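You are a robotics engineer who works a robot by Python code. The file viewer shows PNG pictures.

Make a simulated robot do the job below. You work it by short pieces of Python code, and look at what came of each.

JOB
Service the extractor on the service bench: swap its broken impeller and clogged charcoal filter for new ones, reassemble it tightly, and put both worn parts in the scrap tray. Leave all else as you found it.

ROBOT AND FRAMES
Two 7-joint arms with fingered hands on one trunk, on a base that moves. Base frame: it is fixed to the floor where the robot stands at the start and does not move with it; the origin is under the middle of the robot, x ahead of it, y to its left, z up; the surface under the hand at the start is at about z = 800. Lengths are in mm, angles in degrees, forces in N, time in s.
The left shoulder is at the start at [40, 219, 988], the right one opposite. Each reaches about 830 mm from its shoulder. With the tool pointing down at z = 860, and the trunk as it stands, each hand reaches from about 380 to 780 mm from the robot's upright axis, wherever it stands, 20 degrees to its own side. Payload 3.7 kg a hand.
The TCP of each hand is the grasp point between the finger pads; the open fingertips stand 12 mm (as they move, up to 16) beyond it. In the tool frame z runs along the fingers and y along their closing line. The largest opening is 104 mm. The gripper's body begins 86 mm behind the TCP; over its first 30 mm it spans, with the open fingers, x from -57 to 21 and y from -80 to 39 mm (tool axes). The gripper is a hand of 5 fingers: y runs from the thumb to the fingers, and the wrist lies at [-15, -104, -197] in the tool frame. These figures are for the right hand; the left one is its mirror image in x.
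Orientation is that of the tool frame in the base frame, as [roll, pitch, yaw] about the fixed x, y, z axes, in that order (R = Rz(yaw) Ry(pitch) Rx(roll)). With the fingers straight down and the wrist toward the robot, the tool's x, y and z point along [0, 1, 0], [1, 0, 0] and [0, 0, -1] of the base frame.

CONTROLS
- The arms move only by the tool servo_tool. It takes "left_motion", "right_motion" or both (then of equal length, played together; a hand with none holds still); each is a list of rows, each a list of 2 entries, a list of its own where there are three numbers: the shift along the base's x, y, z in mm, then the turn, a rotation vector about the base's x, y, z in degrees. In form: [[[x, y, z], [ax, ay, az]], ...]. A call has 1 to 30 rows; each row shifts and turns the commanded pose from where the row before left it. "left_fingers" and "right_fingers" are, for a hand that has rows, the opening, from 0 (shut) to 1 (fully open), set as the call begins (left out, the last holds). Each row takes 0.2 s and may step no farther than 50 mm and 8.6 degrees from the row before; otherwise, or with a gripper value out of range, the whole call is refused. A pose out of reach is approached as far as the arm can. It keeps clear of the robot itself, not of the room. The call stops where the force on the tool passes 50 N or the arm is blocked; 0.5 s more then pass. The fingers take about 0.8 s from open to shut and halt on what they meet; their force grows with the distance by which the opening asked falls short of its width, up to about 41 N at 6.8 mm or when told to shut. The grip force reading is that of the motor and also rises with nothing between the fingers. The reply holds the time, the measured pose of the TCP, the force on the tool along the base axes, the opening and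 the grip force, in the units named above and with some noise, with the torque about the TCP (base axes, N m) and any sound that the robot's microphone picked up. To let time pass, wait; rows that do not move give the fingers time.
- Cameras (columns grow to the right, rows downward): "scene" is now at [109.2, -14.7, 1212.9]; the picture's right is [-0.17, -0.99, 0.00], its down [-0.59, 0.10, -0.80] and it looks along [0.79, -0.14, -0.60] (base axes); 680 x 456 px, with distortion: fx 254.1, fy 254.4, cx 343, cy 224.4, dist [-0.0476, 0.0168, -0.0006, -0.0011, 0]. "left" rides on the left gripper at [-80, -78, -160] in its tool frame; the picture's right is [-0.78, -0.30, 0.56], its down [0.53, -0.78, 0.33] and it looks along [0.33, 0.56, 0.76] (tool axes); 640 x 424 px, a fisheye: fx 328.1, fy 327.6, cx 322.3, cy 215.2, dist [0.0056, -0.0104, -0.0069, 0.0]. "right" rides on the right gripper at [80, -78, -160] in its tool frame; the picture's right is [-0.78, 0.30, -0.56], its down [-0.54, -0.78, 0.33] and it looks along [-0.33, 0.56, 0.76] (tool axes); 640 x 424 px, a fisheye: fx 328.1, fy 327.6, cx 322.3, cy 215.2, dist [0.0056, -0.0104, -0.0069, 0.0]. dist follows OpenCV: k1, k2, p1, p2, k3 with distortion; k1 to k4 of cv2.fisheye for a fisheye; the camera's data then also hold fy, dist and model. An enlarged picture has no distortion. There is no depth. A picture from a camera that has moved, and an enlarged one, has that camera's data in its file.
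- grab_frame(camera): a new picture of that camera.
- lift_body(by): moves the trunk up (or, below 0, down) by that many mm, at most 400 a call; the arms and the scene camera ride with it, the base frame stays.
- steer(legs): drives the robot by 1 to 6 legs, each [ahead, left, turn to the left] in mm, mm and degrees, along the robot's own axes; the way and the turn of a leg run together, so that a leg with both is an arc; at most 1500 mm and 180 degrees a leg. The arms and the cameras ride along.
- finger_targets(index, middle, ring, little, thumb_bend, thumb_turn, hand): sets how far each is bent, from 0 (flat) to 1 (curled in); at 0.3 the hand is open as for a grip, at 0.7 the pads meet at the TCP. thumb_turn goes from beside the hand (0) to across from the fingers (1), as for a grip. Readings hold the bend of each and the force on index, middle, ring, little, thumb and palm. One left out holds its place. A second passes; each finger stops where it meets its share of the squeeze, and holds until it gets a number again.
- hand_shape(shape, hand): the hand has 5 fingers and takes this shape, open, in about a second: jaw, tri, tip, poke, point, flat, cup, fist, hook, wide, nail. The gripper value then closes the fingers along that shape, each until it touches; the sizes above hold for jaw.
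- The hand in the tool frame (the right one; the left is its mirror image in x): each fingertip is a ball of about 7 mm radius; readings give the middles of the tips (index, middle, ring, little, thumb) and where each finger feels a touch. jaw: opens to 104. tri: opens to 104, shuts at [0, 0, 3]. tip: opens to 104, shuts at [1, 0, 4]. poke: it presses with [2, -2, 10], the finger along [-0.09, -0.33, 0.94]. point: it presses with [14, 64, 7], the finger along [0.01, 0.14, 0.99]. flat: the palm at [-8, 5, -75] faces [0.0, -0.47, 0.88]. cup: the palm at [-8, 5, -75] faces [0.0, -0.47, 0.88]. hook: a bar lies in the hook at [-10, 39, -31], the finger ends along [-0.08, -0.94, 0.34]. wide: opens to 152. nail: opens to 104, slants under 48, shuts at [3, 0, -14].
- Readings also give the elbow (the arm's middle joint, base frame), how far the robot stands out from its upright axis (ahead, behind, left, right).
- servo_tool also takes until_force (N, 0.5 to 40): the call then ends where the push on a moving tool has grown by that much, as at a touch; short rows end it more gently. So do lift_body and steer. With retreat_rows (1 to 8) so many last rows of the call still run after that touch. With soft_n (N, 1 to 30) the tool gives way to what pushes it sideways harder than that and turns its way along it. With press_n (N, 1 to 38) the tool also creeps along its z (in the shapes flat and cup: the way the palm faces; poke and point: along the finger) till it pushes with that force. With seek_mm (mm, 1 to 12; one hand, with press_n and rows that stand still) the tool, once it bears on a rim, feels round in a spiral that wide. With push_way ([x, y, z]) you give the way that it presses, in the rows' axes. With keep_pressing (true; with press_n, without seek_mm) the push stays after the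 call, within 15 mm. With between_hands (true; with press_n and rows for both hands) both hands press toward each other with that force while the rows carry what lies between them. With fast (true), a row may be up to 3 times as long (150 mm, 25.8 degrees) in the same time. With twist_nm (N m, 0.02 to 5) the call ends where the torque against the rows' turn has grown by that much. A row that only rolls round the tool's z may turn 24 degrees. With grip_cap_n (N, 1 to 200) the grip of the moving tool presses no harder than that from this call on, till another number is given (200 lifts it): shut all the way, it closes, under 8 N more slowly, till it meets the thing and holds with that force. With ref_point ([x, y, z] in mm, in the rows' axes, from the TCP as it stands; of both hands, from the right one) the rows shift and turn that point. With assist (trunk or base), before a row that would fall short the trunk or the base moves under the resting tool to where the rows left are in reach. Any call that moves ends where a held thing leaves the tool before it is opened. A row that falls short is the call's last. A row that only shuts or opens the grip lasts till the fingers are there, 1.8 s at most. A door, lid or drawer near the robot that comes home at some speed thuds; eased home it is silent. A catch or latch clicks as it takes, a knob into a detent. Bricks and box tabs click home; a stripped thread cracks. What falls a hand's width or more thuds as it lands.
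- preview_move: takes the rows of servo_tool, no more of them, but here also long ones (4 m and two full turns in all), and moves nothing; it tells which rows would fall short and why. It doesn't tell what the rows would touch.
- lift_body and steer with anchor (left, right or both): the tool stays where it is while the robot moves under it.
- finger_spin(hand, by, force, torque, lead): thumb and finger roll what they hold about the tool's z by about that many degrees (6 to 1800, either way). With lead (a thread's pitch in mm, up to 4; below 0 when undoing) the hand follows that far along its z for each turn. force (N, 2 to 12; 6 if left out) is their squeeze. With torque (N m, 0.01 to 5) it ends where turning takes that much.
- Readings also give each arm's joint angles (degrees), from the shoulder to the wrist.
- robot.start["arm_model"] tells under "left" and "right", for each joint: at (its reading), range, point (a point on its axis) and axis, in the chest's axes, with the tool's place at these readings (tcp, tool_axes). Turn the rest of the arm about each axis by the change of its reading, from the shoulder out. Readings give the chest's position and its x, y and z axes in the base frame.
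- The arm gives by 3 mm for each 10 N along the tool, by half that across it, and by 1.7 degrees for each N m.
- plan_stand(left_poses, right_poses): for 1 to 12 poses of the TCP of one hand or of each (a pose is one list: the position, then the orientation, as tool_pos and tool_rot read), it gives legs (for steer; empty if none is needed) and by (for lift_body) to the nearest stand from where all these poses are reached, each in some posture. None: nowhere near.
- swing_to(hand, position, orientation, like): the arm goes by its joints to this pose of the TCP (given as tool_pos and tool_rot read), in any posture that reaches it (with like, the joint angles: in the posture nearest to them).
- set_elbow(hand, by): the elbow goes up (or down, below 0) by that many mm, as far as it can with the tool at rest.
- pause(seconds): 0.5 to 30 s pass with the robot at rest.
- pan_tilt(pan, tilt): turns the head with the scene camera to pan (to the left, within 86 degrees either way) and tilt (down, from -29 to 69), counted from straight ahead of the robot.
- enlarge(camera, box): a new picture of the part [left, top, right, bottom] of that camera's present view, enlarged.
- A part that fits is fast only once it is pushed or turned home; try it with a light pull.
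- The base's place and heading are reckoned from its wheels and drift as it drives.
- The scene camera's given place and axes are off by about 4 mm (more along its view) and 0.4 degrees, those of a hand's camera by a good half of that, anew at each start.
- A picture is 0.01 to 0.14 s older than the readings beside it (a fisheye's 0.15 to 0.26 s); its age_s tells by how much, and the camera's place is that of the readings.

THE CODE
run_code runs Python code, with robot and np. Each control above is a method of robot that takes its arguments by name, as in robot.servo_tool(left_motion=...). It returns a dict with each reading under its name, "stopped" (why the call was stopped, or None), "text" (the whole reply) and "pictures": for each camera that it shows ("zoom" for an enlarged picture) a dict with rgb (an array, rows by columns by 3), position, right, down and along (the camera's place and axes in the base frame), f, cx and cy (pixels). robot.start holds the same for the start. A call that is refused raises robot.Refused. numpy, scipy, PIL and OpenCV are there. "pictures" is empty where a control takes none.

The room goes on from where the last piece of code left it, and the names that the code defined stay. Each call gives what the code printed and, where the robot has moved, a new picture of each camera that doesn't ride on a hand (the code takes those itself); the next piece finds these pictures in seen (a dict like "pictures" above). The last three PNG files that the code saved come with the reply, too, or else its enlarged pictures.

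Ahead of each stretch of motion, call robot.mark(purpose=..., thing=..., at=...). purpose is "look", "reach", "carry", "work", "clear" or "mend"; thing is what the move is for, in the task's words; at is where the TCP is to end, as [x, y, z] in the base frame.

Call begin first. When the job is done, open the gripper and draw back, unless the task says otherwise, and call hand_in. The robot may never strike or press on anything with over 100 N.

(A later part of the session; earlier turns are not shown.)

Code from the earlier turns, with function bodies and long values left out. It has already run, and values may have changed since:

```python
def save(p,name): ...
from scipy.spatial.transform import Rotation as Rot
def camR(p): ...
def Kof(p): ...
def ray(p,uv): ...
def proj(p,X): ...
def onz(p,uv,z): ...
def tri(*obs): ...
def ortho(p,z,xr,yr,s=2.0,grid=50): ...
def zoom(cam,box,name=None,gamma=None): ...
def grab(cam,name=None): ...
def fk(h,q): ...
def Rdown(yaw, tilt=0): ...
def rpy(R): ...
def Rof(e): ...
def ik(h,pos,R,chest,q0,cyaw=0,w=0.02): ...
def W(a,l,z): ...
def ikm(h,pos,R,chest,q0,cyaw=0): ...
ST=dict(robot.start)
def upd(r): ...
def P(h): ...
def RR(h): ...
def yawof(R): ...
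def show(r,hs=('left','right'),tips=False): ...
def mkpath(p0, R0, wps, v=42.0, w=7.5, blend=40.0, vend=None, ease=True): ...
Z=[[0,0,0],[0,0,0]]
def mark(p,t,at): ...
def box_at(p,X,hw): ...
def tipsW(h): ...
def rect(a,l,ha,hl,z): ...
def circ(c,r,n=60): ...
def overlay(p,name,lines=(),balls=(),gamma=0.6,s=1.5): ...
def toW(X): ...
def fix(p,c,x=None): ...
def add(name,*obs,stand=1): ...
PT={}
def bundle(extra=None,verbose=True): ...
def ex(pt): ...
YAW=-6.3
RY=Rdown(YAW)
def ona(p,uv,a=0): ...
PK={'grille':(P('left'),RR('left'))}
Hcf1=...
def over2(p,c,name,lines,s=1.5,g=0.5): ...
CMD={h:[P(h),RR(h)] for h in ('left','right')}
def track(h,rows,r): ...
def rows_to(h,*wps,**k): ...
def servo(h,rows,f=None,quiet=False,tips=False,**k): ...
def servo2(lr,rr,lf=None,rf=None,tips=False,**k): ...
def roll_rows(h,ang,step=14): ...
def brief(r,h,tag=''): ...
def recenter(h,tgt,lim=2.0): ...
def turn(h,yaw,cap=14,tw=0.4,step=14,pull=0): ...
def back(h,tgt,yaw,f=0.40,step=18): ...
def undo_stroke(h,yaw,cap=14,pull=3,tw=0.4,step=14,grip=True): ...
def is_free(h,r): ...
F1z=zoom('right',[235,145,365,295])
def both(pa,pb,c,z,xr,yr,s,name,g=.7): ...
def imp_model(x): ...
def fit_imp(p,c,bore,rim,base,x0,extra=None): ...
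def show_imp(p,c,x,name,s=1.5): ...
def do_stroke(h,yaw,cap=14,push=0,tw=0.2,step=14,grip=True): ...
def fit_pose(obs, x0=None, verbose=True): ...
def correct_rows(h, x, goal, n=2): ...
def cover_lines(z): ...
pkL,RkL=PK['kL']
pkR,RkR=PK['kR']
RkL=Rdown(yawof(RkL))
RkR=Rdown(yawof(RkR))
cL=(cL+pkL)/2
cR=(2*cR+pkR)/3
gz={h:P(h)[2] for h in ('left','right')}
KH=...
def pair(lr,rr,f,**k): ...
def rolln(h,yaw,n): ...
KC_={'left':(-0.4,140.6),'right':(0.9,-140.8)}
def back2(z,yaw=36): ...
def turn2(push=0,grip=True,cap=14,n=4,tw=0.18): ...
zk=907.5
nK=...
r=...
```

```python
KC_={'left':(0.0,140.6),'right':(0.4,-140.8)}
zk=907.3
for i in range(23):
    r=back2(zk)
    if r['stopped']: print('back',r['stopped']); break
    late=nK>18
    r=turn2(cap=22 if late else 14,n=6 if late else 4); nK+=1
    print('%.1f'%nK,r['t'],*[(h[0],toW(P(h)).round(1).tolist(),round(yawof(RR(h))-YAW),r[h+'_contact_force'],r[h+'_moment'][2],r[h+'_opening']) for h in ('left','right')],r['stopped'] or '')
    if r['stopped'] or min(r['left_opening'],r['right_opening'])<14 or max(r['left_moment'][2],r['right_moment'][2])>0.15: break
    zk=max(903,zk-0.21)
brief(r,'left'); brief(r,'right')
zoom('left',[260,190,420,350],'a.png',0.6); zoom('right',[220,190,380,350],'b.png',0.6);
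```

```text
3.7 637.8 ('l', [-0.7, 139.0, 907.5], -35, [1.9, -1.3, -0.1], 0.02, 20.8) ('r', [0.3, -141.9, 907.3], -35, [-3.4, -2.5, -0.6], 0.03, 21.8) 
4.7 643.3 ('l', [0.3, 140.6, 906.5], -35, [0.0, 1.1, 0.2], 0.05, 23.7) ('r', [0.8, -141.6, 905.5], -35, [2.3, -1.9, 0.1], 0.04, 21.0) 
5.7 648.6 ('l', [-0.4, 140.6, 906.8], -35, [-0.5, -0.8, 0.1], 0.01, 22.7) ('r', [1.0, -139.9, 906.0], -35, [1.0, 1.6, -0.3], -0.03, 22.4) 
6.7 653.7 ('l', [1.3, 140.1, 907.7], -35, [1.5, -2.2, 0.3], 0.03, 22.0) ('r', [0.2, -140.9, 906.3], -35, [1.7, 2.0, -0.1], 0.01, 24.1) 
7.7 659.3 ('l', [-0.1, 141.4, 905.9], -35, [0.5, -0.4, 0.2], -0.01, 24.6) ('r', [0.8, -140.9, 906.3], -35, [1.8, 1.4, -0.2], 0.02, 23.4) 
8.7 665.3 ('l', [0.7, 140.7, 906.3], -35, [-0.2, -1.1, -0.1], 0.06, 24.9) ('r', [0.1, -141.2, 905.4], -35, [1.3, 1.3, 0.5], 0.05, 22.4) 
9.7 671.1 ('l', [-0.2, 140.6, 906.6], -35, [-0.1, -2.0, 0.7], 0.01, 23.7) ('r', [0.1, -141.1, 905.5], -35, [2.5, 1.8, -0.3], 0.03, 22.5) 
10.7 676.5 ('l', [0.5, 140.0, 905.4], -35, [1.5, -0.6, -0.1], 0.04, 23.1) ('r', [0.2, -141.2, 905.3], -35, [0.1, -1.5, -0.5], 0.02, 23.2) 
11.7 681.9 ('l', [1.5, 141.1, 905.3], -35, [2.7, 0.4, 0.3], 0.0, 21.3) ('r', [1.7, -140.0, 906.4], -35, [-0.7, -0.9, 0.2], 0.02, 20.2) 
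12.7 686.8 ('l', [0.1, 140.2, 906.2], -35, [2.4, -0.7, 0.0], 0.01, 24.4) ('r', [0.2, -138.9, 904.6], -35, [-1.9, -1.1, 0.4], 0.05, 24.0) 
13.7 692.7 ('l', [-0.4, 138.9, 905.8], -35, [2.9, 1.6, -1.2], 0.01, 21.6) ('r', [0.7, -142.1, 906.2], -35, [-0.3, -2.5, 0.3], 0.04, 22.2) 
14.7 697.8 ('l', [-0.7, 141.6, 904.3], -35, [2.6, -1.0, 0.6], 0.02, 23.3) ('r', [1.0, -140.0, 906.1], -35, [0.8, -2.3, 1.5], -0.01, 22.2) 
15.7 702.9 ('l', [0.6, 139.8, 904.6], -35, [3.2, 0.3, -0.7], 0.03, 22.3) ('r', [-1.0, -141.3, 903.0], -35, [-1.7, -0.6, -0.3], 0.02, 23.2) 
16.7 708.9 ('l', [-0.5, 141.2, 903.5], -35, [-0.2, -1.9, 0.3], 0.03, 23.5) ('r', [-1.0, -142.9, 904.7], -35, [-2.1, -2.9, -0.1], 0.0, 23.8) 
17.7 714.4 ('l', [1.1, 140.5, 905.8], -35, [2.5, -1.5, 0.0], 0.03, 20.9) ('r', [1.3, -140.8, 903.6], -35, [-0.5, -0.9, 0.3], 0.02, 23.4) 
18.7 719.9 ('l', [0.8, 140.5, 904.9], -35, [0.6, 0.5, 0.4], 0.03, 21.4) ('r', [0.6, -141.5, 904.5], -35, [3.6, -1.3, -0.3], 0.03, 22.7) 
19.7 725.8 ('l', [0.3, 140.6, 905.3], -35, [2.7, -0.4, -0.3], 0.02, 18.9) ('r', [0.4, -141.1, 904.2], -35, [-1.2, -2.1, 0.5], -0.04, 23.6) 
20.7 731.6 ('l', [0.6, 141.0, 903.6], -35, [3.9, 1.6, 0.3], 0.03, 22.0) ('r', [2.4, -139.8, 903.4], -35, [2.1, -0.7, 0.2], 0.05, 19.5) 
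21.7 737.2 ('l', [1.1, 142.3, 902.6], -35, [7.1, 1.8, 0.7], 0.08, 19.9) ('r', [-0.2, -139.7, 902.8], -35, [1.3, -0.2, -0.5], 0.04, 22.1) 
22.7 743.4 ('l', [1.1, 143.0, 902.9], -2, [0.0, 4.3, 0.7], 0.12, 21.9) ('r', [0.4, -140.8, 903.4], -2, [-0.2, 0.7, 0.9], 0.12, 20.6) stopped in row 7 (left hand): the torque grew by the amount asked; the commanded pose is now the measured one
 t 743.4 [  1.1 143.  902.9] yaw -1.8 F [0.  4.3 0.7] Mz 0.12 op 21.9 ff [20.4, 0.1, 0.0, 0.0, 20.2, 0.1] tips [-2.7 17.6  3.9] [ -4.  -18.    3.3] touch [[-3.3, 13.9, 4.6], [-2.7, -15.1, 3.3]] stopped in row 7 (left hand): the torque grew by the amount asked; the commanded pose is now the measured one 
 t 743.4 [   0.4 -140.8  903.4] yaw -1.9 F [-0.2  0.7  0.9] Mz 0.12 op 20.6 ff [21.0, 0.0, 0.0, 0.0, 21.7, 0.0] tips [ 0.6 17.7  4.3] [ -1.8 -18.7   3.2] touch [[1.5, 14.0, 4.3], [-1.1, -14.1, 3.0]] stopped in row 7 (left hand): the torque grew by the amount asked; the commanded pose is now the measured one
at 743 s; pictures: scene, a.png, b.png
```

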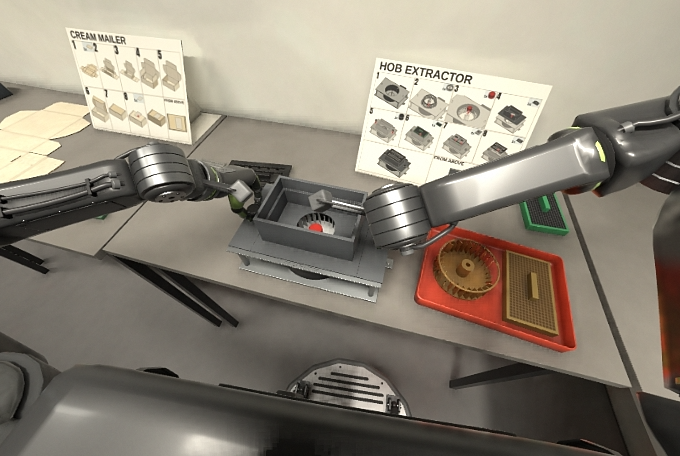

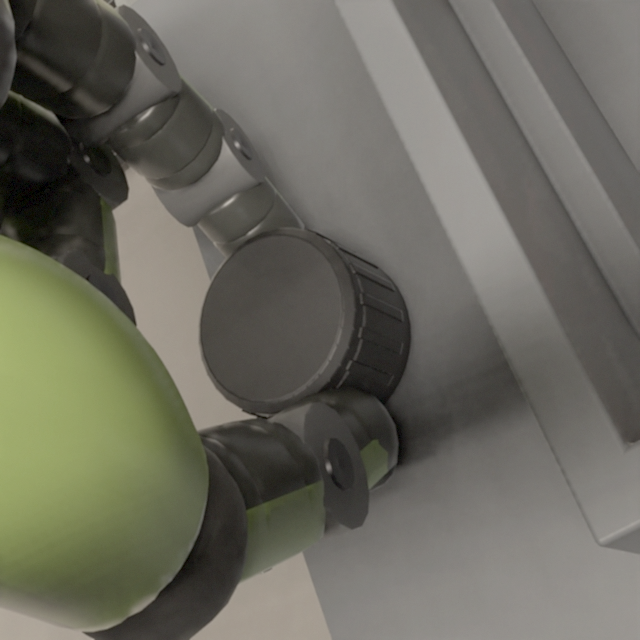

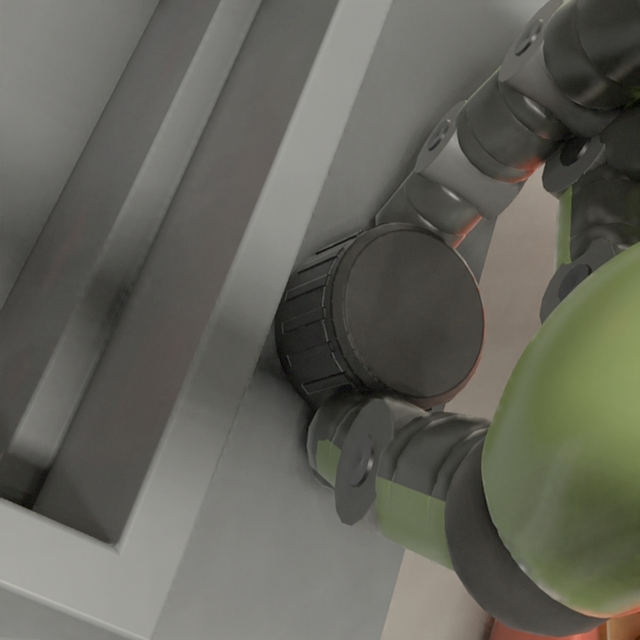

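```python
for h in ('left','right'):
    mark('work',h+' cover knob',W(*KC_[h],903))
    d=W(*KC_[h],903)-P(h); d[2]=0
    r=servo(h,[[(0.8*d).tolist(),[0,0,0]],Z],f=0,grip_cap_n=32,quiet=True); brief(r,h,'grip')
    for i in range(7):
        d=W(*KC_[h],903)-P(h); d[2]=0
        r=servo(h,[[np.clip(0.4*d,-.7,.7).tolist(),[0,0,-4]]],twist_nm=0.3,quiet=True); brief(r,h,'tight')
        if r['stopped'] or r[h+'_moment'][2]>0.31 or np.linalg.norm(r[h+'_contact_force'])>8.5: break
    zoom(h,[260,190,420,350] if h=='left' else [220,190,380,350],'a.png' if h=='left' else 'b.png',0.6)
    r=servo(h,[Z,Z],f=0.42,quiet=True); brief(r,h,'open')
```

```text
grip t 744.1 [ -1.5 141.7 903.2] yaw -1.9 F [ 0.4  3.3 -0.3] Mz 0.08 op 20.2 ff [29.8, 0.0, 0.1, 0.1, 28.7, 0.0] tips [-0.3 18.3  3.9] [ -2.6 -18.3   1.9] touch [[-0.2, 15.0, 3.9], [-2.1, -12.5, 2.1]]  
tight t 744.7 [ -1.2 141.9 903.1] yaw -5.4 F [-1.2  5.1  0. ] Mz 0.22 op 20.0 ff [29.9, 0.1, 0.0, 0.0, 30.0, 0.0] tips [-0.3 18.3  3.9] [ -3.5 -18.9   3.7] touch [[-0.9, 15.4, 4.3], [-1.8, -13.9, 3.0]]  
tight t 745.2 [ -1.1 142.  903.2] yaw -9.0 F [-0.9  3.6  0.1] Mz 0.22 op 20.0 ff [30.1, 0.0, 0.1, 0.1, 30.8, 0.0] tips [-0.3 18.3  3.9] [ -3.5 -18.9   3.7] touch [[-0.5, 14.7, 4.5], [-1.9, -13.8, 3.0]]  
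tight t 745.8 [  0.3 140.7 903.9] yaw -13.1 F [-1.4  7.4  0. ] Mz 0.29 op 20.0 ff [30.3, 0.0, 0.1, 0.0, 32.0, 0.0] tips [-0.3 18.3  3.9] [ -3.5 -18.9   3.7] touch [[-0.7, 15.0, 3.3], [-1.9, -13.8, 2.7]]  
tight t 746.3 [  0.5 140.9 903.9] yaw -17.1 F [-1.   5.2 -0.3] Mz 0.33 op 20.3 ff [30.4, 0.1, 0.1, 0.1, 31.9, 0.1] tips [-0.3 18.3  3.9] [ -3.5 -18.9   3.7] touch [[-1.0, 15.1, 3.3], [-1.8, -13.3, 2.8]]  
open t 748.6 [  0.4 141.1 903.4] yaw -16.7 F [-0.1  0.3  0.1] Mz 0.01 op 44.3 ff [0.0, 0.0, 0.1, 0.1, 0.0, 0.0] tips [-0.2 29.7  4.2] [ -1.2 -30.3   3.5] touch []  
grip t 749.1 [   0.  -140.8  903.2] yaw -1.9 F [-1.6 -1.8 -0.2] Mz 0.09 op 19.5 ff [29.1, 0.0, 0.1, 0.1, 30.1, 0.1] tips [ 0.5 17.6  3.8] [  0.2 -17.8   2.6] touch [[-0.1, 15.7, 4.0], [0.2, -14.2, 1.5]]  
tight t 749.8 [  -0.1 -140.4  903.3] yaw -5.6 F [-0.3 -1.1 -0.9] Mz 0.13 op 18.8 ff [29.8, 0.1, 0.1, 0.0, 31.1, 0.0] tips [ 0.5 17.6  3.8] [ -0.7 -17.7   3. ] touch [[-0.3, 14.6, 4.2], [-1.2, -12.3, 2.7]]  
tight t 750.3 [   0.  -139.9  902.6] yaw -9.4 F [-2.1 -0.8  0.1] Mz 0.17 op 18.8 ff [30.1, 0.0, 0.1, 0.0, 31.1, 0.1] tips [ 0.5 17.6  3.8] [ -0.9 -17.8   2.9] touch [[0.2, 15.1, 3.6], [-1.8, -13.3, 2.5]]  
tight t 750.8 [   0.1 -140.   902.6] yaw -13.9 F [-1.4  1.5  0.4] Mz 0.17 op 18.8 ff [29.4, 0.0, 0.0, 0.0, 31.6, 0.1] tips [ 0.5 17.6  3.8] [ -1.2 -17.8   2.8] touch [[0.1, 13.6, 4.0], [-1.0, -14.4, 1.5]]  
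tight t 751.3 [   0.4 -139.9  902.6] yaw -17.3 F [-3.   1.9  0. ] Mz 0.18 op 18.7 ff [28.4, 0.1, 0.0, 0.0, 32.2, 0.0] tips [ 0.5 17.6  3.8] [ -1.2 -17.8   2.8] touch [[0.4, 14.2, 3.8], [-1.0, -13.4, 2.1]]  
tight t 751.8 [   0.4 -139.7  902.6] yaw -21.5 F [-0.3  2.4  0.5] Mz 0.22 op 18.7 ff [29.5, 0.1, 0.0, 0.1, 31.6, 0.1] tips [ 0.5 17.6  3.8] [ -2.1 -17.9   1.9] touch [[-0.5, 13.4, 4.8], [-1.9, -13.8, 1.9]]  
tight t 752.3 [   0.3 -140.2  902.7] yaw -25.4 F [-1.5  3.7 -0.3] Mz 0.21 op 18.1 ff [28.4, 0.1, 0.0, 0.1, 31.4, 0.0] tips [ 0.5 17.6  3.8] [ -0.4 -17.8   3.3] touch [[-0.9, 14.1, 3.5], [-0.5, -14.6, 2.5]]  
tight t 752.8 [   0.3 -140.1  902.7] yaw -29.3 F [-1.2  2.6  0.3] Mz 0.28 op 18.1 ff [28.8, 0.0, 0.0, 0.1, 31.4, 0.1] tips [ 0.5 17.6  3.8] [ -0.4 -17.8   3.3] touch [[-0.3, 14.0, 4.2], [-0.8, -13.5, 1.8]]  
open t 754.5 [   1.5 -142.1  903.9] yaw -29.9 F [-0.2  1.1 -0.1] Mz 0.03 op 44.1 ff [0.0, 0.0, 0.0, 0.1, 0.0, 0.0] tips [ 0.4 29.2  3.8] [ -0.3 -30.7   2.9] touch []
at 755 s; pictures: scene, a.png, b.png
```

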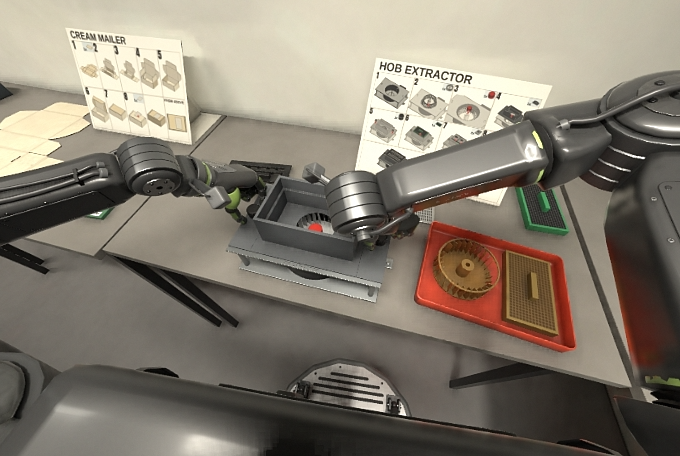

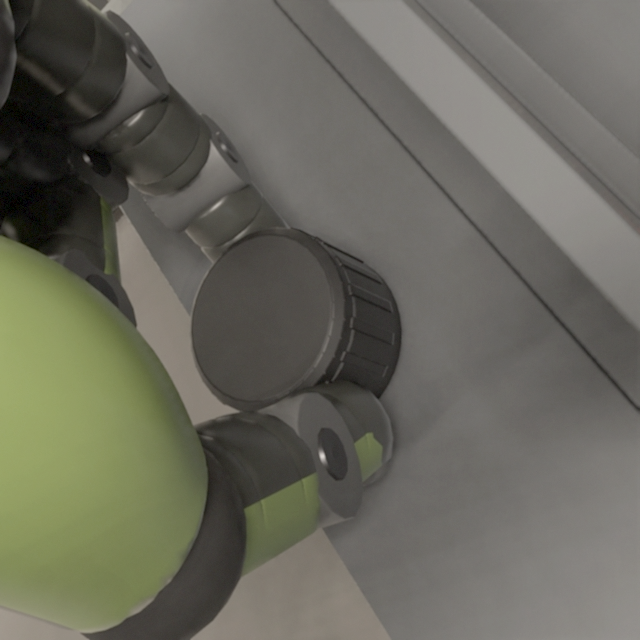

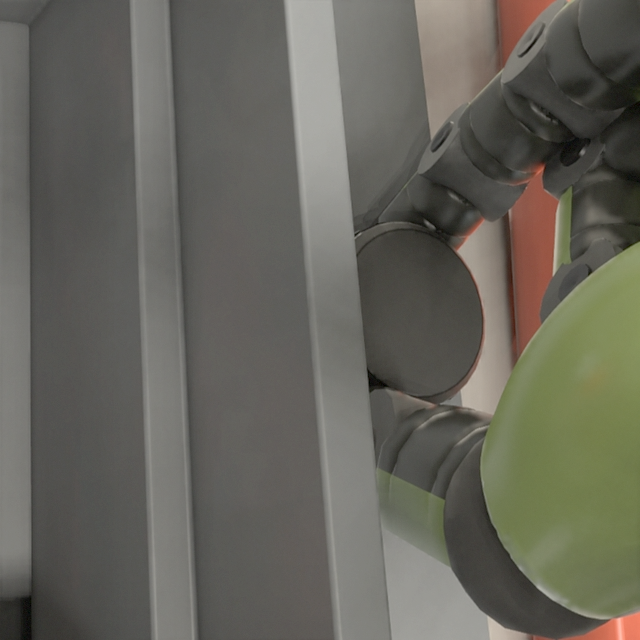

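```python
h='right'; mark('work','right cover knob',W(*KC_[h],903))
r=back(h,W(*KC_[h],903),5,f=0.42)
r=servo(h,[Z,Z,Z,Z],f=0,grip_cap_n=34,quiet=True); brief(r,h,'grip')
for i in range(8):
    d=W(*KC_[h],903)-P(h); d[2]=0
    r=servo(h,[[np.clip(0.4*d,-.7,.7).tolist(),[0,0,-4.5]]],twist_nm=0.3,quiet=True); brief(r,h,'tight')
    if r['stopped'] or r[h+'_moment'][2]>0.335 or np.linalg.norm(r[h+'_contact_force'])>8.5: break
r=servo(h,[Z,Z],f=0.42,quiet=True); brief(r,h,'open')
FZ=zoom('scene',[505,170,580,240],'a.png',0.8); save(F1z,'b.png')
```

```text
grip t 757.7 [  -1.6 -140.3  903.2] yaw 4.6 F [-0.2 -0.1  0.2] Mz 0.02 op 20.2 ff [29.9, 0.1, 0.1, 0.1, 32.0, 0.0] tips [-0.5 18.2  4. ] [  0.2 -18.2   2.6] touch [[-0.3, 15.0, 4.3], [-0.4, -12.5, 1.7]]  
tight t 758.3 [  -1.3 -139.8  903.2] yaw 0.3 F [-4.4  1.5  0. ] Mz 0.05 op 20.1 ff [28.5, 0.1, 0.1, 0.1, 32.2, 0.0] tips [-0.5 18.2  4. ] [ -1.  -17.6   2.7] touch [[-0.2, 14.6, 4.0], [-0.7, -13.8, 1.9]]  
tight t 758.8 [   0.5 -140.6  903. ] yaw -3.7 F [-2.8  3.1 -0.6] Mz 0.1 op 20.0 ff [28.9, 0.0, 0.0, 0.0, 32.7, 0.0] tips [ 1.8 17.3  3.7] [ -2.4 -17.7   2.1] touch [[-0.3, 14.1, 3.5], [-1.8, -14.4, 1.6]]  
tight t 759.4 [   0.7 -140.4  903. ] yaw -8.4 F [-4.2  3.6 -0.9] Mz 0.21 op 19.9 ff [29.8, 0.0, 0.0, 0.0, 33.7, 0.0] tips [ 1.8 17.3  3.7] [ -3.9 -18.1   1.5] touch [[0.2, 14.1, 3.9], [-3.3, -14.5, 1.8]]  
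tight t 760.0 [   0.9 -140.   903. ] yaw -12.5 F [-3.3  5.5 -0.2] Mz 0.29 op 19.6 ff [31.2, 0.0, 0.0, 0.0, 34.9, 0.0] tips [ 2.  17.1  3.7] [ -4.9 -17.9   2.2] touch [[0.4, 14.0, 4.3], [-4.1, -14.2, 2.1]]  
tight t 760.7 [   0.1 -145.4  904.3] yaw -17.3 F [-5.7 -3.7  0.4] Mz 0.22 op 19.3 ff [26.4, 0.0, 0.0, 0.0, 32.6, 0.0] tips [-0.6 15.5  3.2] [ -1.2 -17.7   1.9] touch [[1.5, 13.4, 2.5], [0.2, -13.9, 3.0]]  
tight t 761.3 [   0.  -143.7  902.3] yaw -21.7 F [-4.7 -6.4  0.5] Mz 0.29 op 19.1 ff [28.1, 0.0, 0.0, 0.1, 34.3, 0.0] tips [-0.6 15.5  3.2] [ -4.  -18.7   1.4] touch [[-0.3, 12.9, 3.0], [-2.0, -13.8, 2.3]]  
tight t 761.8 [   0.1 -143.6  902.2] yaw -26.4 F [-7.2 -5.1  0.5] Mz 0.35 op 19.1 ff [28.5, 0.0, 0.0, 0.0, 36.6, 0.0] tips [-0.6 15.5  3.2] [ -5.4 -17.7   2.3] touch [[-0.2, 12.4, 3.1], [-2.9, -13.7, 1.9]]  
open t 764.1 [   0.3 -143.8  902.8] yaw -26.4 F [-3.2 -2.8  0. ] Mz -0.01 op 44.8 ff [0.0, 0.1, 0.0, 0.0, 0.0, 0.0] tips [-0.1 28.4  3.6] [  0.  -30.1   3.4] touch []
at 764 s; pictures: scene, a.png, b.png
```

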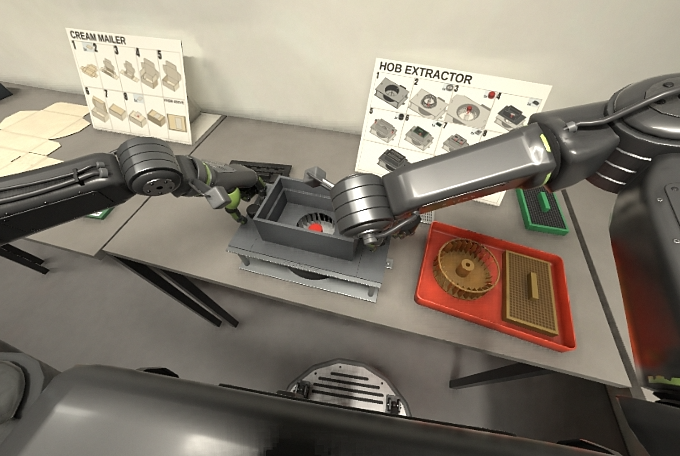

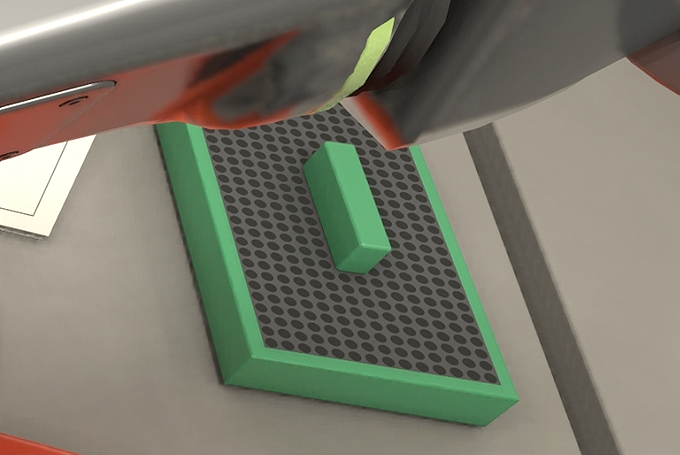

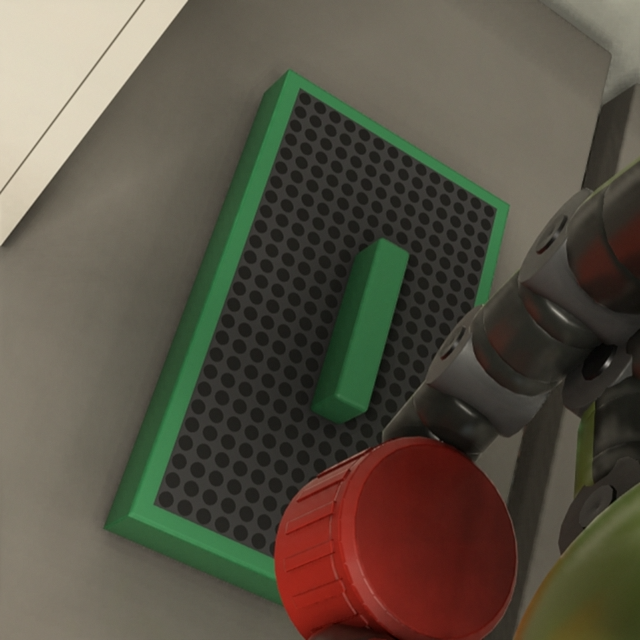

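```python
qa=fix(FZ,'scene'); qb=fix(F1z,'right')
cs={}
cs['NL']=tri((qa,(254,358)),(qb,(128,516))); cs['hFL']=tri((qa,(325,142)),(qb,(381,238))); cs['hNR']=tri((qa,(390,249)),(qb,(366,408))); cs['hNL']=tri((qa,(360,244)),(qb,(335,394))); cs['hFR']=tri((qa,(353,145)),(qb,(409,253)))
for k,v in cs.items(): print(k,*v)
FL=onz(qb,(290,69),821.5); FR=onz(qb,(509,205),821.5); NL=onz(qb,(128,516),821.5); NR=onz(qa,(519,400),821.5); NL2=onz(qa,(254,358),821.5)
print(FL,FR,NL,NR,NL2,np.linalg.norm(FL-FR),np.linalg.norm(FL-NL))
fy=np.degrees(np.arctan2(*(FL-NL)[[1,0]])); fc=(FR+NL)/2; print(fy,fc,np.degrees(np.arctan2(*(FL-FR)[[1,0]]))-90)
q0=fix(Hcf1,'right'); zt=1012-16.8; a,b,c=[onz(q0,uv,zt) for uv in [(341,48),(185,275),(603,447)]]; print('old',np.linalg.norm(a-b),np.linalg.norm(b-c))
def Rfilt(tilt,yaw): return Rot.from_euler('z',yaw,degrees=True).as_matrix()@Rot.from_euler('y',-tilt,degrees=True).as_matrix()@Rdown(-90)
for tilt in (0,8,12,15):
    R=Rfilt(tilt,fy); p=np.r_[fc[:2],838]; cam=p+R@[80,-78,-160]; wr=p+R@[-15,-104,-197]
    A_,B_=PT['sBR'],PT['sTR']; u=(B_-A_)/np.linalg.norm(B_-A_); v=cam-A_; 
    print(tilt,'cam',cam,'dist to sheet edge',np.linalg.norm(v-u*(v@u)),'wrist',wr,np.linalg.norm((wr-A_)-u*((wr-A_)@u)))
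```

```text
NL [ 625.1 -353.9  819. ] [1. 1.]
hFL [ 736.3 -405.8  833.9] [0.9 0.9]
hNR [ 677.8 -412.9  833.3] [0.9 0.9]
hNL [ 677.5 -400.7  834.6] [0.7 0.7]
hFR [ 736.  -417.   833.9] [0.8 0.8]
[ 791.  -364.7  821.5] [ 783.9 -460.4  821.5] [ 625.  -352.3  821.5] [ 615.5 -447.8  821.5] [ 622.3 -352.6  821.5] 96.01834622416132 166.4665861178954
-4.27620049035037 [ 704.4 -406.3  821.5] -4.226457140924396
old 98.44307381786264 169.7996502379202
0 cam [ 790.  -334.5  998. ] dist to sheet edge 20.073432989832973 wrist [ 697.2 -301.5 1035. ] 114.17238844127468
8 cam [ 767.1 -332.8 1007.6] dist to sheet edge 40.71886967441864 wrist [ 670.  -299.5 1031. ] 135.8348361990957
12 cam [ 755.1 -331.9 1011.1] dist to sheet edge 52.2195959985826 wrist [ 656.7 -298.5 1027.6] 145.7453177109108
15 cam [ 746.  -331.2 1013.3] dist to sheet edge 60.88703814471493 wrist [ 646.9 -297.7 1024.4] 152.73309392824822
at 764 s; pictures: none, as the robot has not moved
```

```python
fc=np.array([706.,-408.]); fy=-4.3; Rp=Rfilt(12,fy)
CMD['right']=[P('right'),RR('right')]
pgL,RgL=PK['gfL']
mark('clear','cover knobs',W(0,-160,990))
lr=rows_to('left',(CMD['left'][0]+[0,2,60],CMD['left'][1],25),(W(60,260,975),RY,50),(pgL+[0,0,90],RY))
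rr=rows_to('right',(CMD['right'][0]+[0,-2,60],CMD['right'][1],25),([540,-150,990],Rfilt(4,25),60),([670,-400,950],Rp,40),(np.r_[fc-[8,-0.6],905],Rp))
n=max(len(lr),len(rr)); pv=robot.preview_move(left_motion=lr+[Z]*(n-len(lr)),right_motion=rr+[Z]*(n-len(rr)))['text']; print(n,pv)
if pv.startswith('every row'):
    mark('reach','new charcoal filter',np.r_[fc,833])
    r=servo2(lr,rr)
    r=upd(robot.hand_shape(shape='tri',hand='right')); r=upd(robot.hand_shape(shape='tri',hand='left'))
    r=servo2(rows_to('left',(pgL+[0,0,26],RY),v=22),rows_to('right',(np.r_[fc,858],Rp),v=18),lf=0.24,rf=0.25,tips=True)
    ef=np.array([np.cos(np.radians(fy)),np.sin(np.radians(fy))]); eg=np.array([-ef[1],ef[0]])
    def frect(c,ha,hb,z): return np.array([np.r_[c+i*ha*ef+j*hb*eg,z] for i,j in ((-1,-1),(-1,1),(1,1),(1,-1),(-1,-1))])
    T=tipsW('right'); g=grab('right'); FH=zoom('right',box_at(g,np.r_[fc,840],120))
    overlay(fix(FH,'right'),'a.png',[frect(fc,30,5,836),frect(fc,85,49,819)],[(T[i],7) for i in (0,1,4)])
    T=tipsW('left'); g=grab('left'); GH=zoom('left',box_at(g,pgL+[0,0,5],110)); w=toW(pgL)
    overlay(fix(GH,'left'),'b.png',[rect(w[0],w[1],5,20,821.5),rect(w[0],w[1],53,43.5,807.5)],[(T[i],7) for i in (0,1,4)])
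```

```text
16 every row is in reach
left fingertips at the last pose, as now bent (base frame): [[736.0, 562.0, 906.0], [705.0, 575.0, 957.0], [703.0, 591.0, 966.0], [703.0, 603.0, 972.0], [677.0, 568.0, 907.0]]
right fingertips at the last pose, as now bent (base frame): [[698.0, -434.0, 902.0], [681.0, -400.0, 950.0], [664.0, -395.0, 955.0], [651.0, -394.0, 958.0], [703.0, -376.0, 903.0]]
t 767.8 stopped: None
  left [706.4 566.4 909.2] [180.   -0.2  83.2] F [-0.1  0.6  0.6] M [-0.01, -0.02, 0.03] open 44.3 grip 0.1 [0.1, 0.1, 0.0, 0.0, 0.0, 0.0] q [ 78.  57. -73.  50.  91. -56. -19.]
  right [ 700.2 -405.9  903.9] [-179.8  -12.5   -5.1] F [ 0.7  0.2 -1.3] M [0.02, 0.01, 0.04] open 44.4 grip 0.0 [0.1, 0.0, 0.0, 0.0, 0.0, 0.0] q [ 100.   42. -118.   64. -112.   82.  -55.]
  + left joints allow a turn about the tool's z of [20.0, -100.0]
  + right joints allow a turn about the tool's z of [40.0, -90.0]
t 771.6 stopped: None
  left [706.4 566.2 845.5] [-179.9   -0.1   83.5] F [-0.1  0.6  0.3] M [0.01, 0.01, 0.01] open 25.0 grip 0.1 [0.0, 0.1, 0.1, 0.0, 0.0, 0.0] q [ 71.  55. -71.  46.  93. -50. -22.]
   tips [[-8.4, 16.9, 3.3], [8.6, 17.9, 3.3], [25.1, -7.3, -55.9], [36.1, -8.4, -61.8], [-0.1, -14.8, 1.7]]
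  right [ 707.2 -406.2  857.7] [-179.8  -12.4   -4.4] F [ 0.  -0.1  0.1] M [0.0, -0.02, -0.01] open 25.0 grip 0.1 [0.0, 0.1, 0.0, 0.0, 0.1, 0.0] q [  94.   40. -118.   59. -113.   77.  -54.]
   tips [[8.0, 17.3, 3.5], [-8.5, 18.4, 3.3], [-24.9, -7.2, -55.5], [-35.5, -8.2, -62.3], [0.3, -14.0, 1.6]]
  + left joints allow a turn about the tool's z of [20.0, -100.0]
  + right joints allow a turn about the tool's z of [30.0, -90.0]
at 772 s; pictures: scene, a.png, b.png
```

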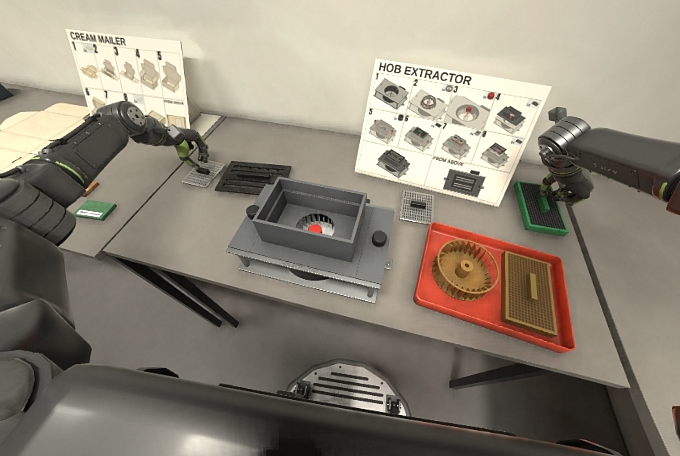

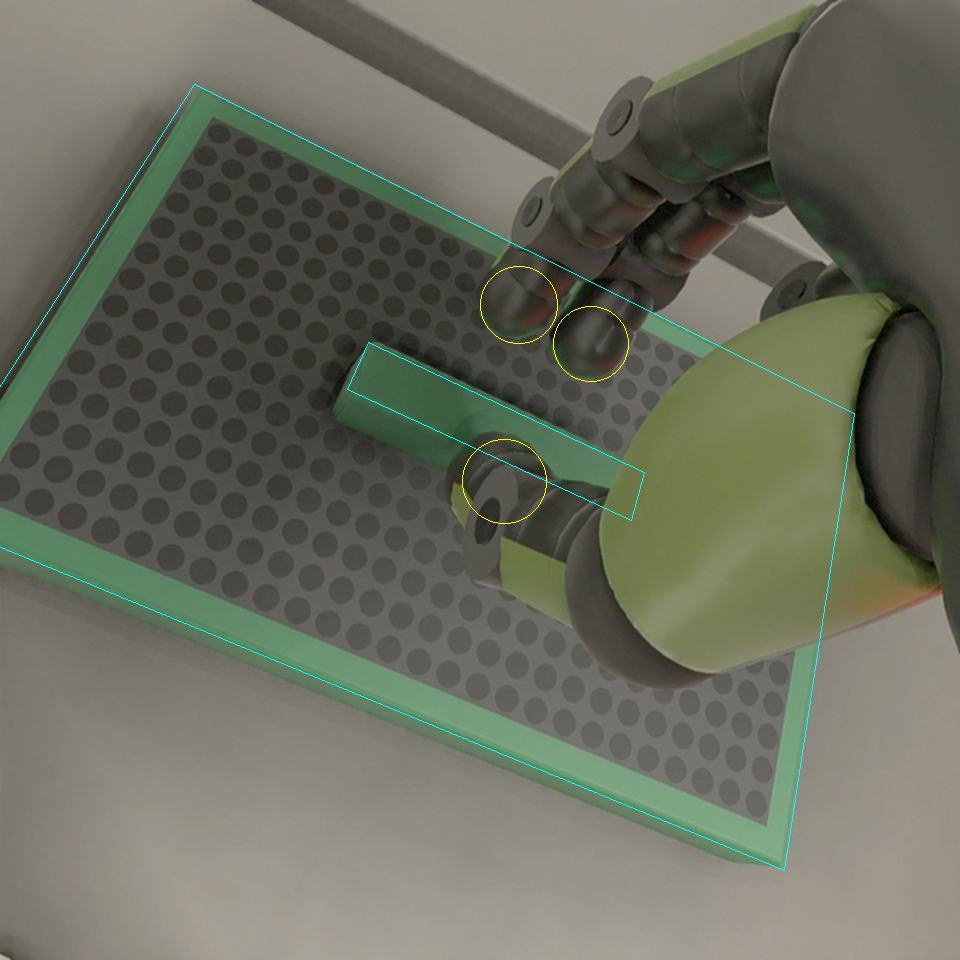

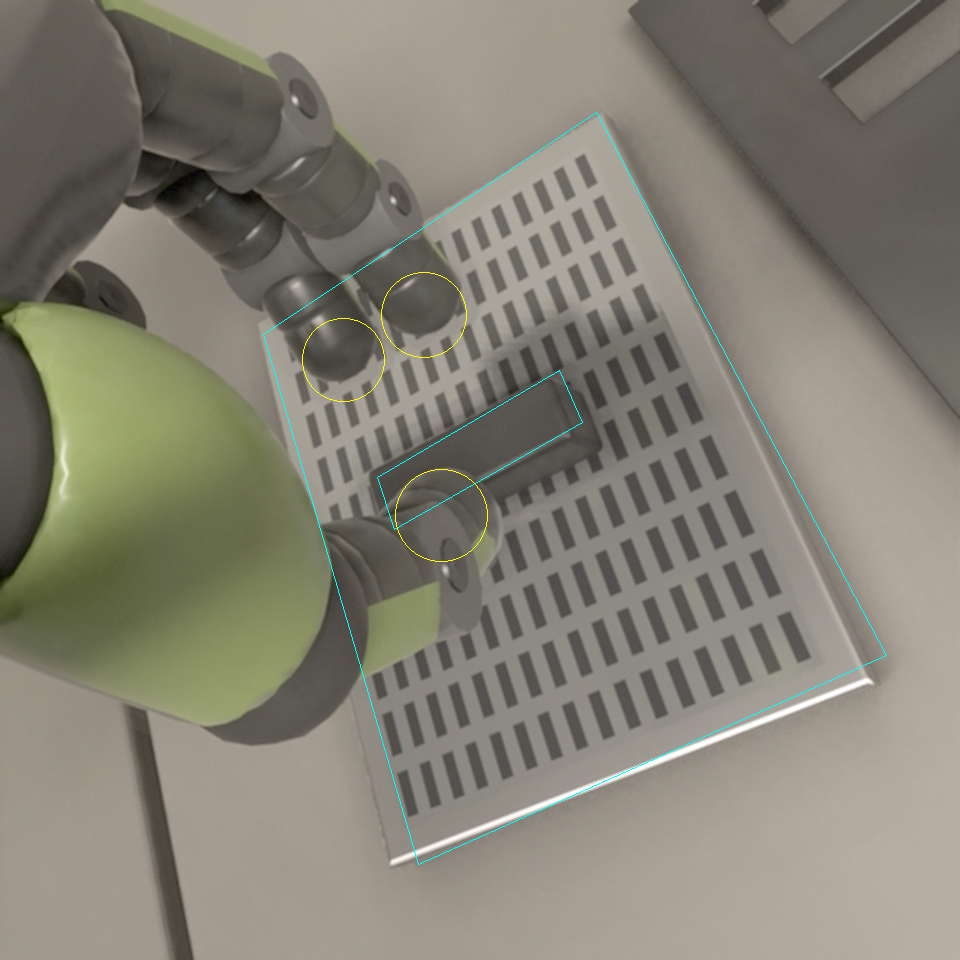

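```python
r=servo('right',rows_to('right',(np.r_[fc,835],Rp),v=9),f=0.31,tips=True)
mark('work','new charcoal filter',P('right'))
r=servo('right',[Z,Z,Z,Z],f=0,grip_cap_n=18,tips=True)
FG=zoom('right',[100,130,420,424],'a.png',0.7); G_nf=(P('right'),RR('right'))
Rb=Rfilt(12,YAW+90)
if r['right_opening']>3:
    mark('carry','new charcoal filter',W(0,0,923))
    r=servo('right',[[[0,0,d],[0,0,0]] for d in (2,4,7,10)],tips=True)
    FG2=zoom('right',[100,130,420,424],'b.png',0.7)
    rr=rows_to('right',([670,-395,950],Rp,40),([560,-130,1030],Rfilt(12,50),70),(W(0,-20,1030),Rb,20),(W(0,0,1004),Rb))
    print(robot.preview_move(right_motion=rr)['text'])
```

```text
t 773.2 stopped: None
  right [ 707.6 -407.8  835.4] [-179.8  -12.4   -4.4] F [ 0.2 -0.2  2.5] M [-0.07, 0.01, 0.01] open 31.9 grip 0.0 [0.1, 1.7, 0.1, 0.0, 0.1, 0.0] q [  92.   39. -118.   57. -114.   75.  -53.]
   tips [[9.1, 21.9, 4.5], [-9.8, 23.2, 3.9], [-24.9, -7.3, -55.2], [-35.5, -8.2, -62.3], [-0.6, -24.1, 2.9]]
  + right_touch [None, [-12.7, 22.4, 12.4], None, None, None]
  + right joints allow a turn about the tool's z of [30.0, -90.0]
t 775.3 stopped: None
  right [ 707.4 -407.5  835.2] [-179.9  -12.4   -4.4] F [-0.1  1.3  1.8] M [0.0, 0.01, -0.01] open 7.6 grip 12.0 [6.0, 5.6, 0.0, 0.0, 12.7, 0.0] q [  92.   39. -119.   57. -114.   75.  -53.]
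   tips [[8.2, 10.0, 3.7], [-8.2, 9.8, 2.9], [-25.7, -7.4, -62.1], [-36.2, -6.9, -66.7], [0.0, -12.5, 3.1]]
  + left_mean force [0.18, 0.02, -0.01]
  + right_mean force [-0.05, -0.2, 1.69]
  + right_touch [[7.8, 5.5, 4.3], [-8.4, 5.3, 3.7], None, None, [-0.5, -6.9, 2.6]]
  + right joints allow a turn about the tool's z of [30.0, -90.0]
t 777.1 stopped: None
  right [ 706.5 -407.5  857.6] [-179.9  -12.4   -4.4] F [ 0.3 -0.4 -2.7] M [-0.03, 0.01, -0.01] open 7.9 grip 18.7 [8.6, 7.2, 0.0, 0.0, 15.9, 0.0] q [  94.   40. -118.   59. -113.   77.  -54.]
   tips [[8.2, 10.1, 3.6], [-8.9, 10.7, 4.2], [-25.3, -3.8, -65.2], [-37.7, -6.3, -69.9], [-0.5, -11.3, 2.2]]
  + right_touch [[7.8, 6.4, 3.0], [-9.4, 6.0, 3.4], None, None, [0.0, -6.0, 2.0]]
  + right joints allow a turn about the tool's z of [30.0, -90.0]
every row is in reach
right fingertips at the last pose, as now bent (base frame): [[507.0, 177.0, 1004.0], [505.0, 161.0, 999.0], [488.0, 133.0, 1064.0], [486.0, 120.0, 1066.0], [486.0, 172.0, 1002.0]]
at 777 s; pictures: scene, a.png, b.png
```

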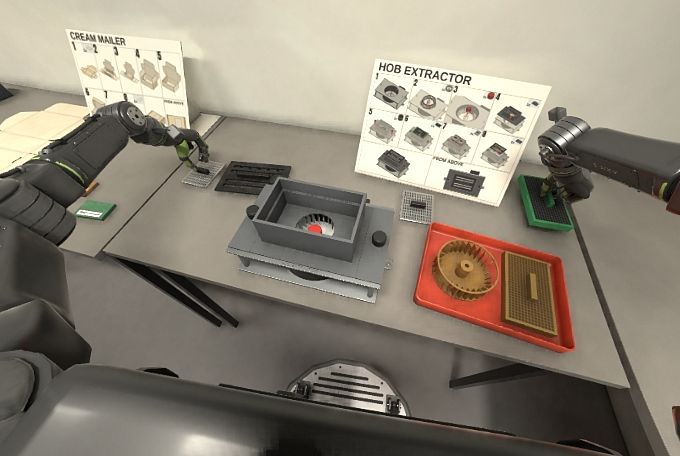

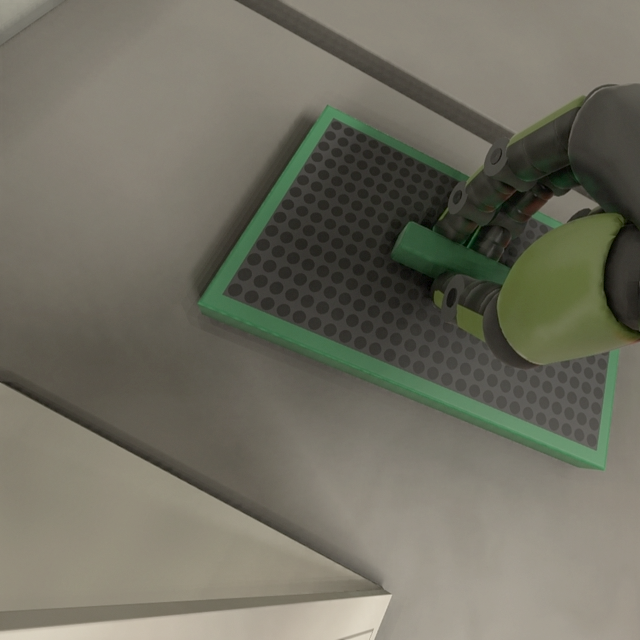

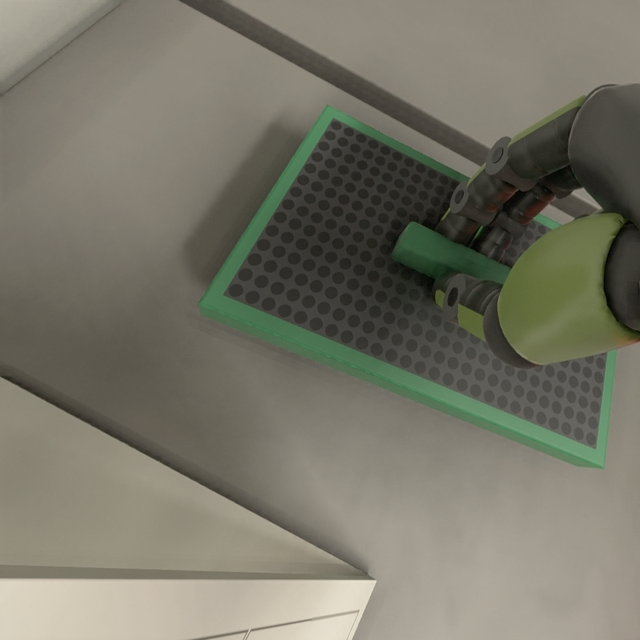

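```python
r=servo('right',rr,tips=True); print(toW(P('right')))
FG3=zoom('right',[100,130,420,424]); S17=zoom('scene',[240,150,385,265])
def filt_lines(z): return [rect(0,-0.6,49,85,z),rect(0,-0.6,60.5,95.5,960.5)]
zt=P('right')[2]-16
overlay(fix(FG3,'right'),'a.png',filt_lines(zt),s=1.6,gamma=.7); overlay(fix(S17,'scene'),'b.png',filt_lines(zt),s=2,gamma=.7)
```

```text
t 781.6 stopped: None
  right [ 496.5  170.6 1004.7] [-179.8  -12.    83.7] F [ 0.1 -0.2 -2.8] M [-0.01, 0.01, -0.01] open 7.2 grip 18.1 [9.1, 7.2, 0.0, 0.1, 16.3, 0.0] q [ 115.    2.  -98.  108. -107.   80.  -61.]
   tips [[9.1, 9.5, 2.4], [-8.9, 10.7, 4.2], [-25.3, -3.8, -65.2], [-37.7, -6.3, -69.9], [-0.5, -11.3, 2.2]]
  + right_touch [[8.9, 4.6, 1.9], [-9.1, 6.1, 3.8], None, None, [-0.4, -6.1, 2.6]]
  + right joints allow a turn about the tool's z of [320.0, -80.0]
[   0.4    1.1 1004.7]
at 782 s; pictures: scene, a.png, b.png
```

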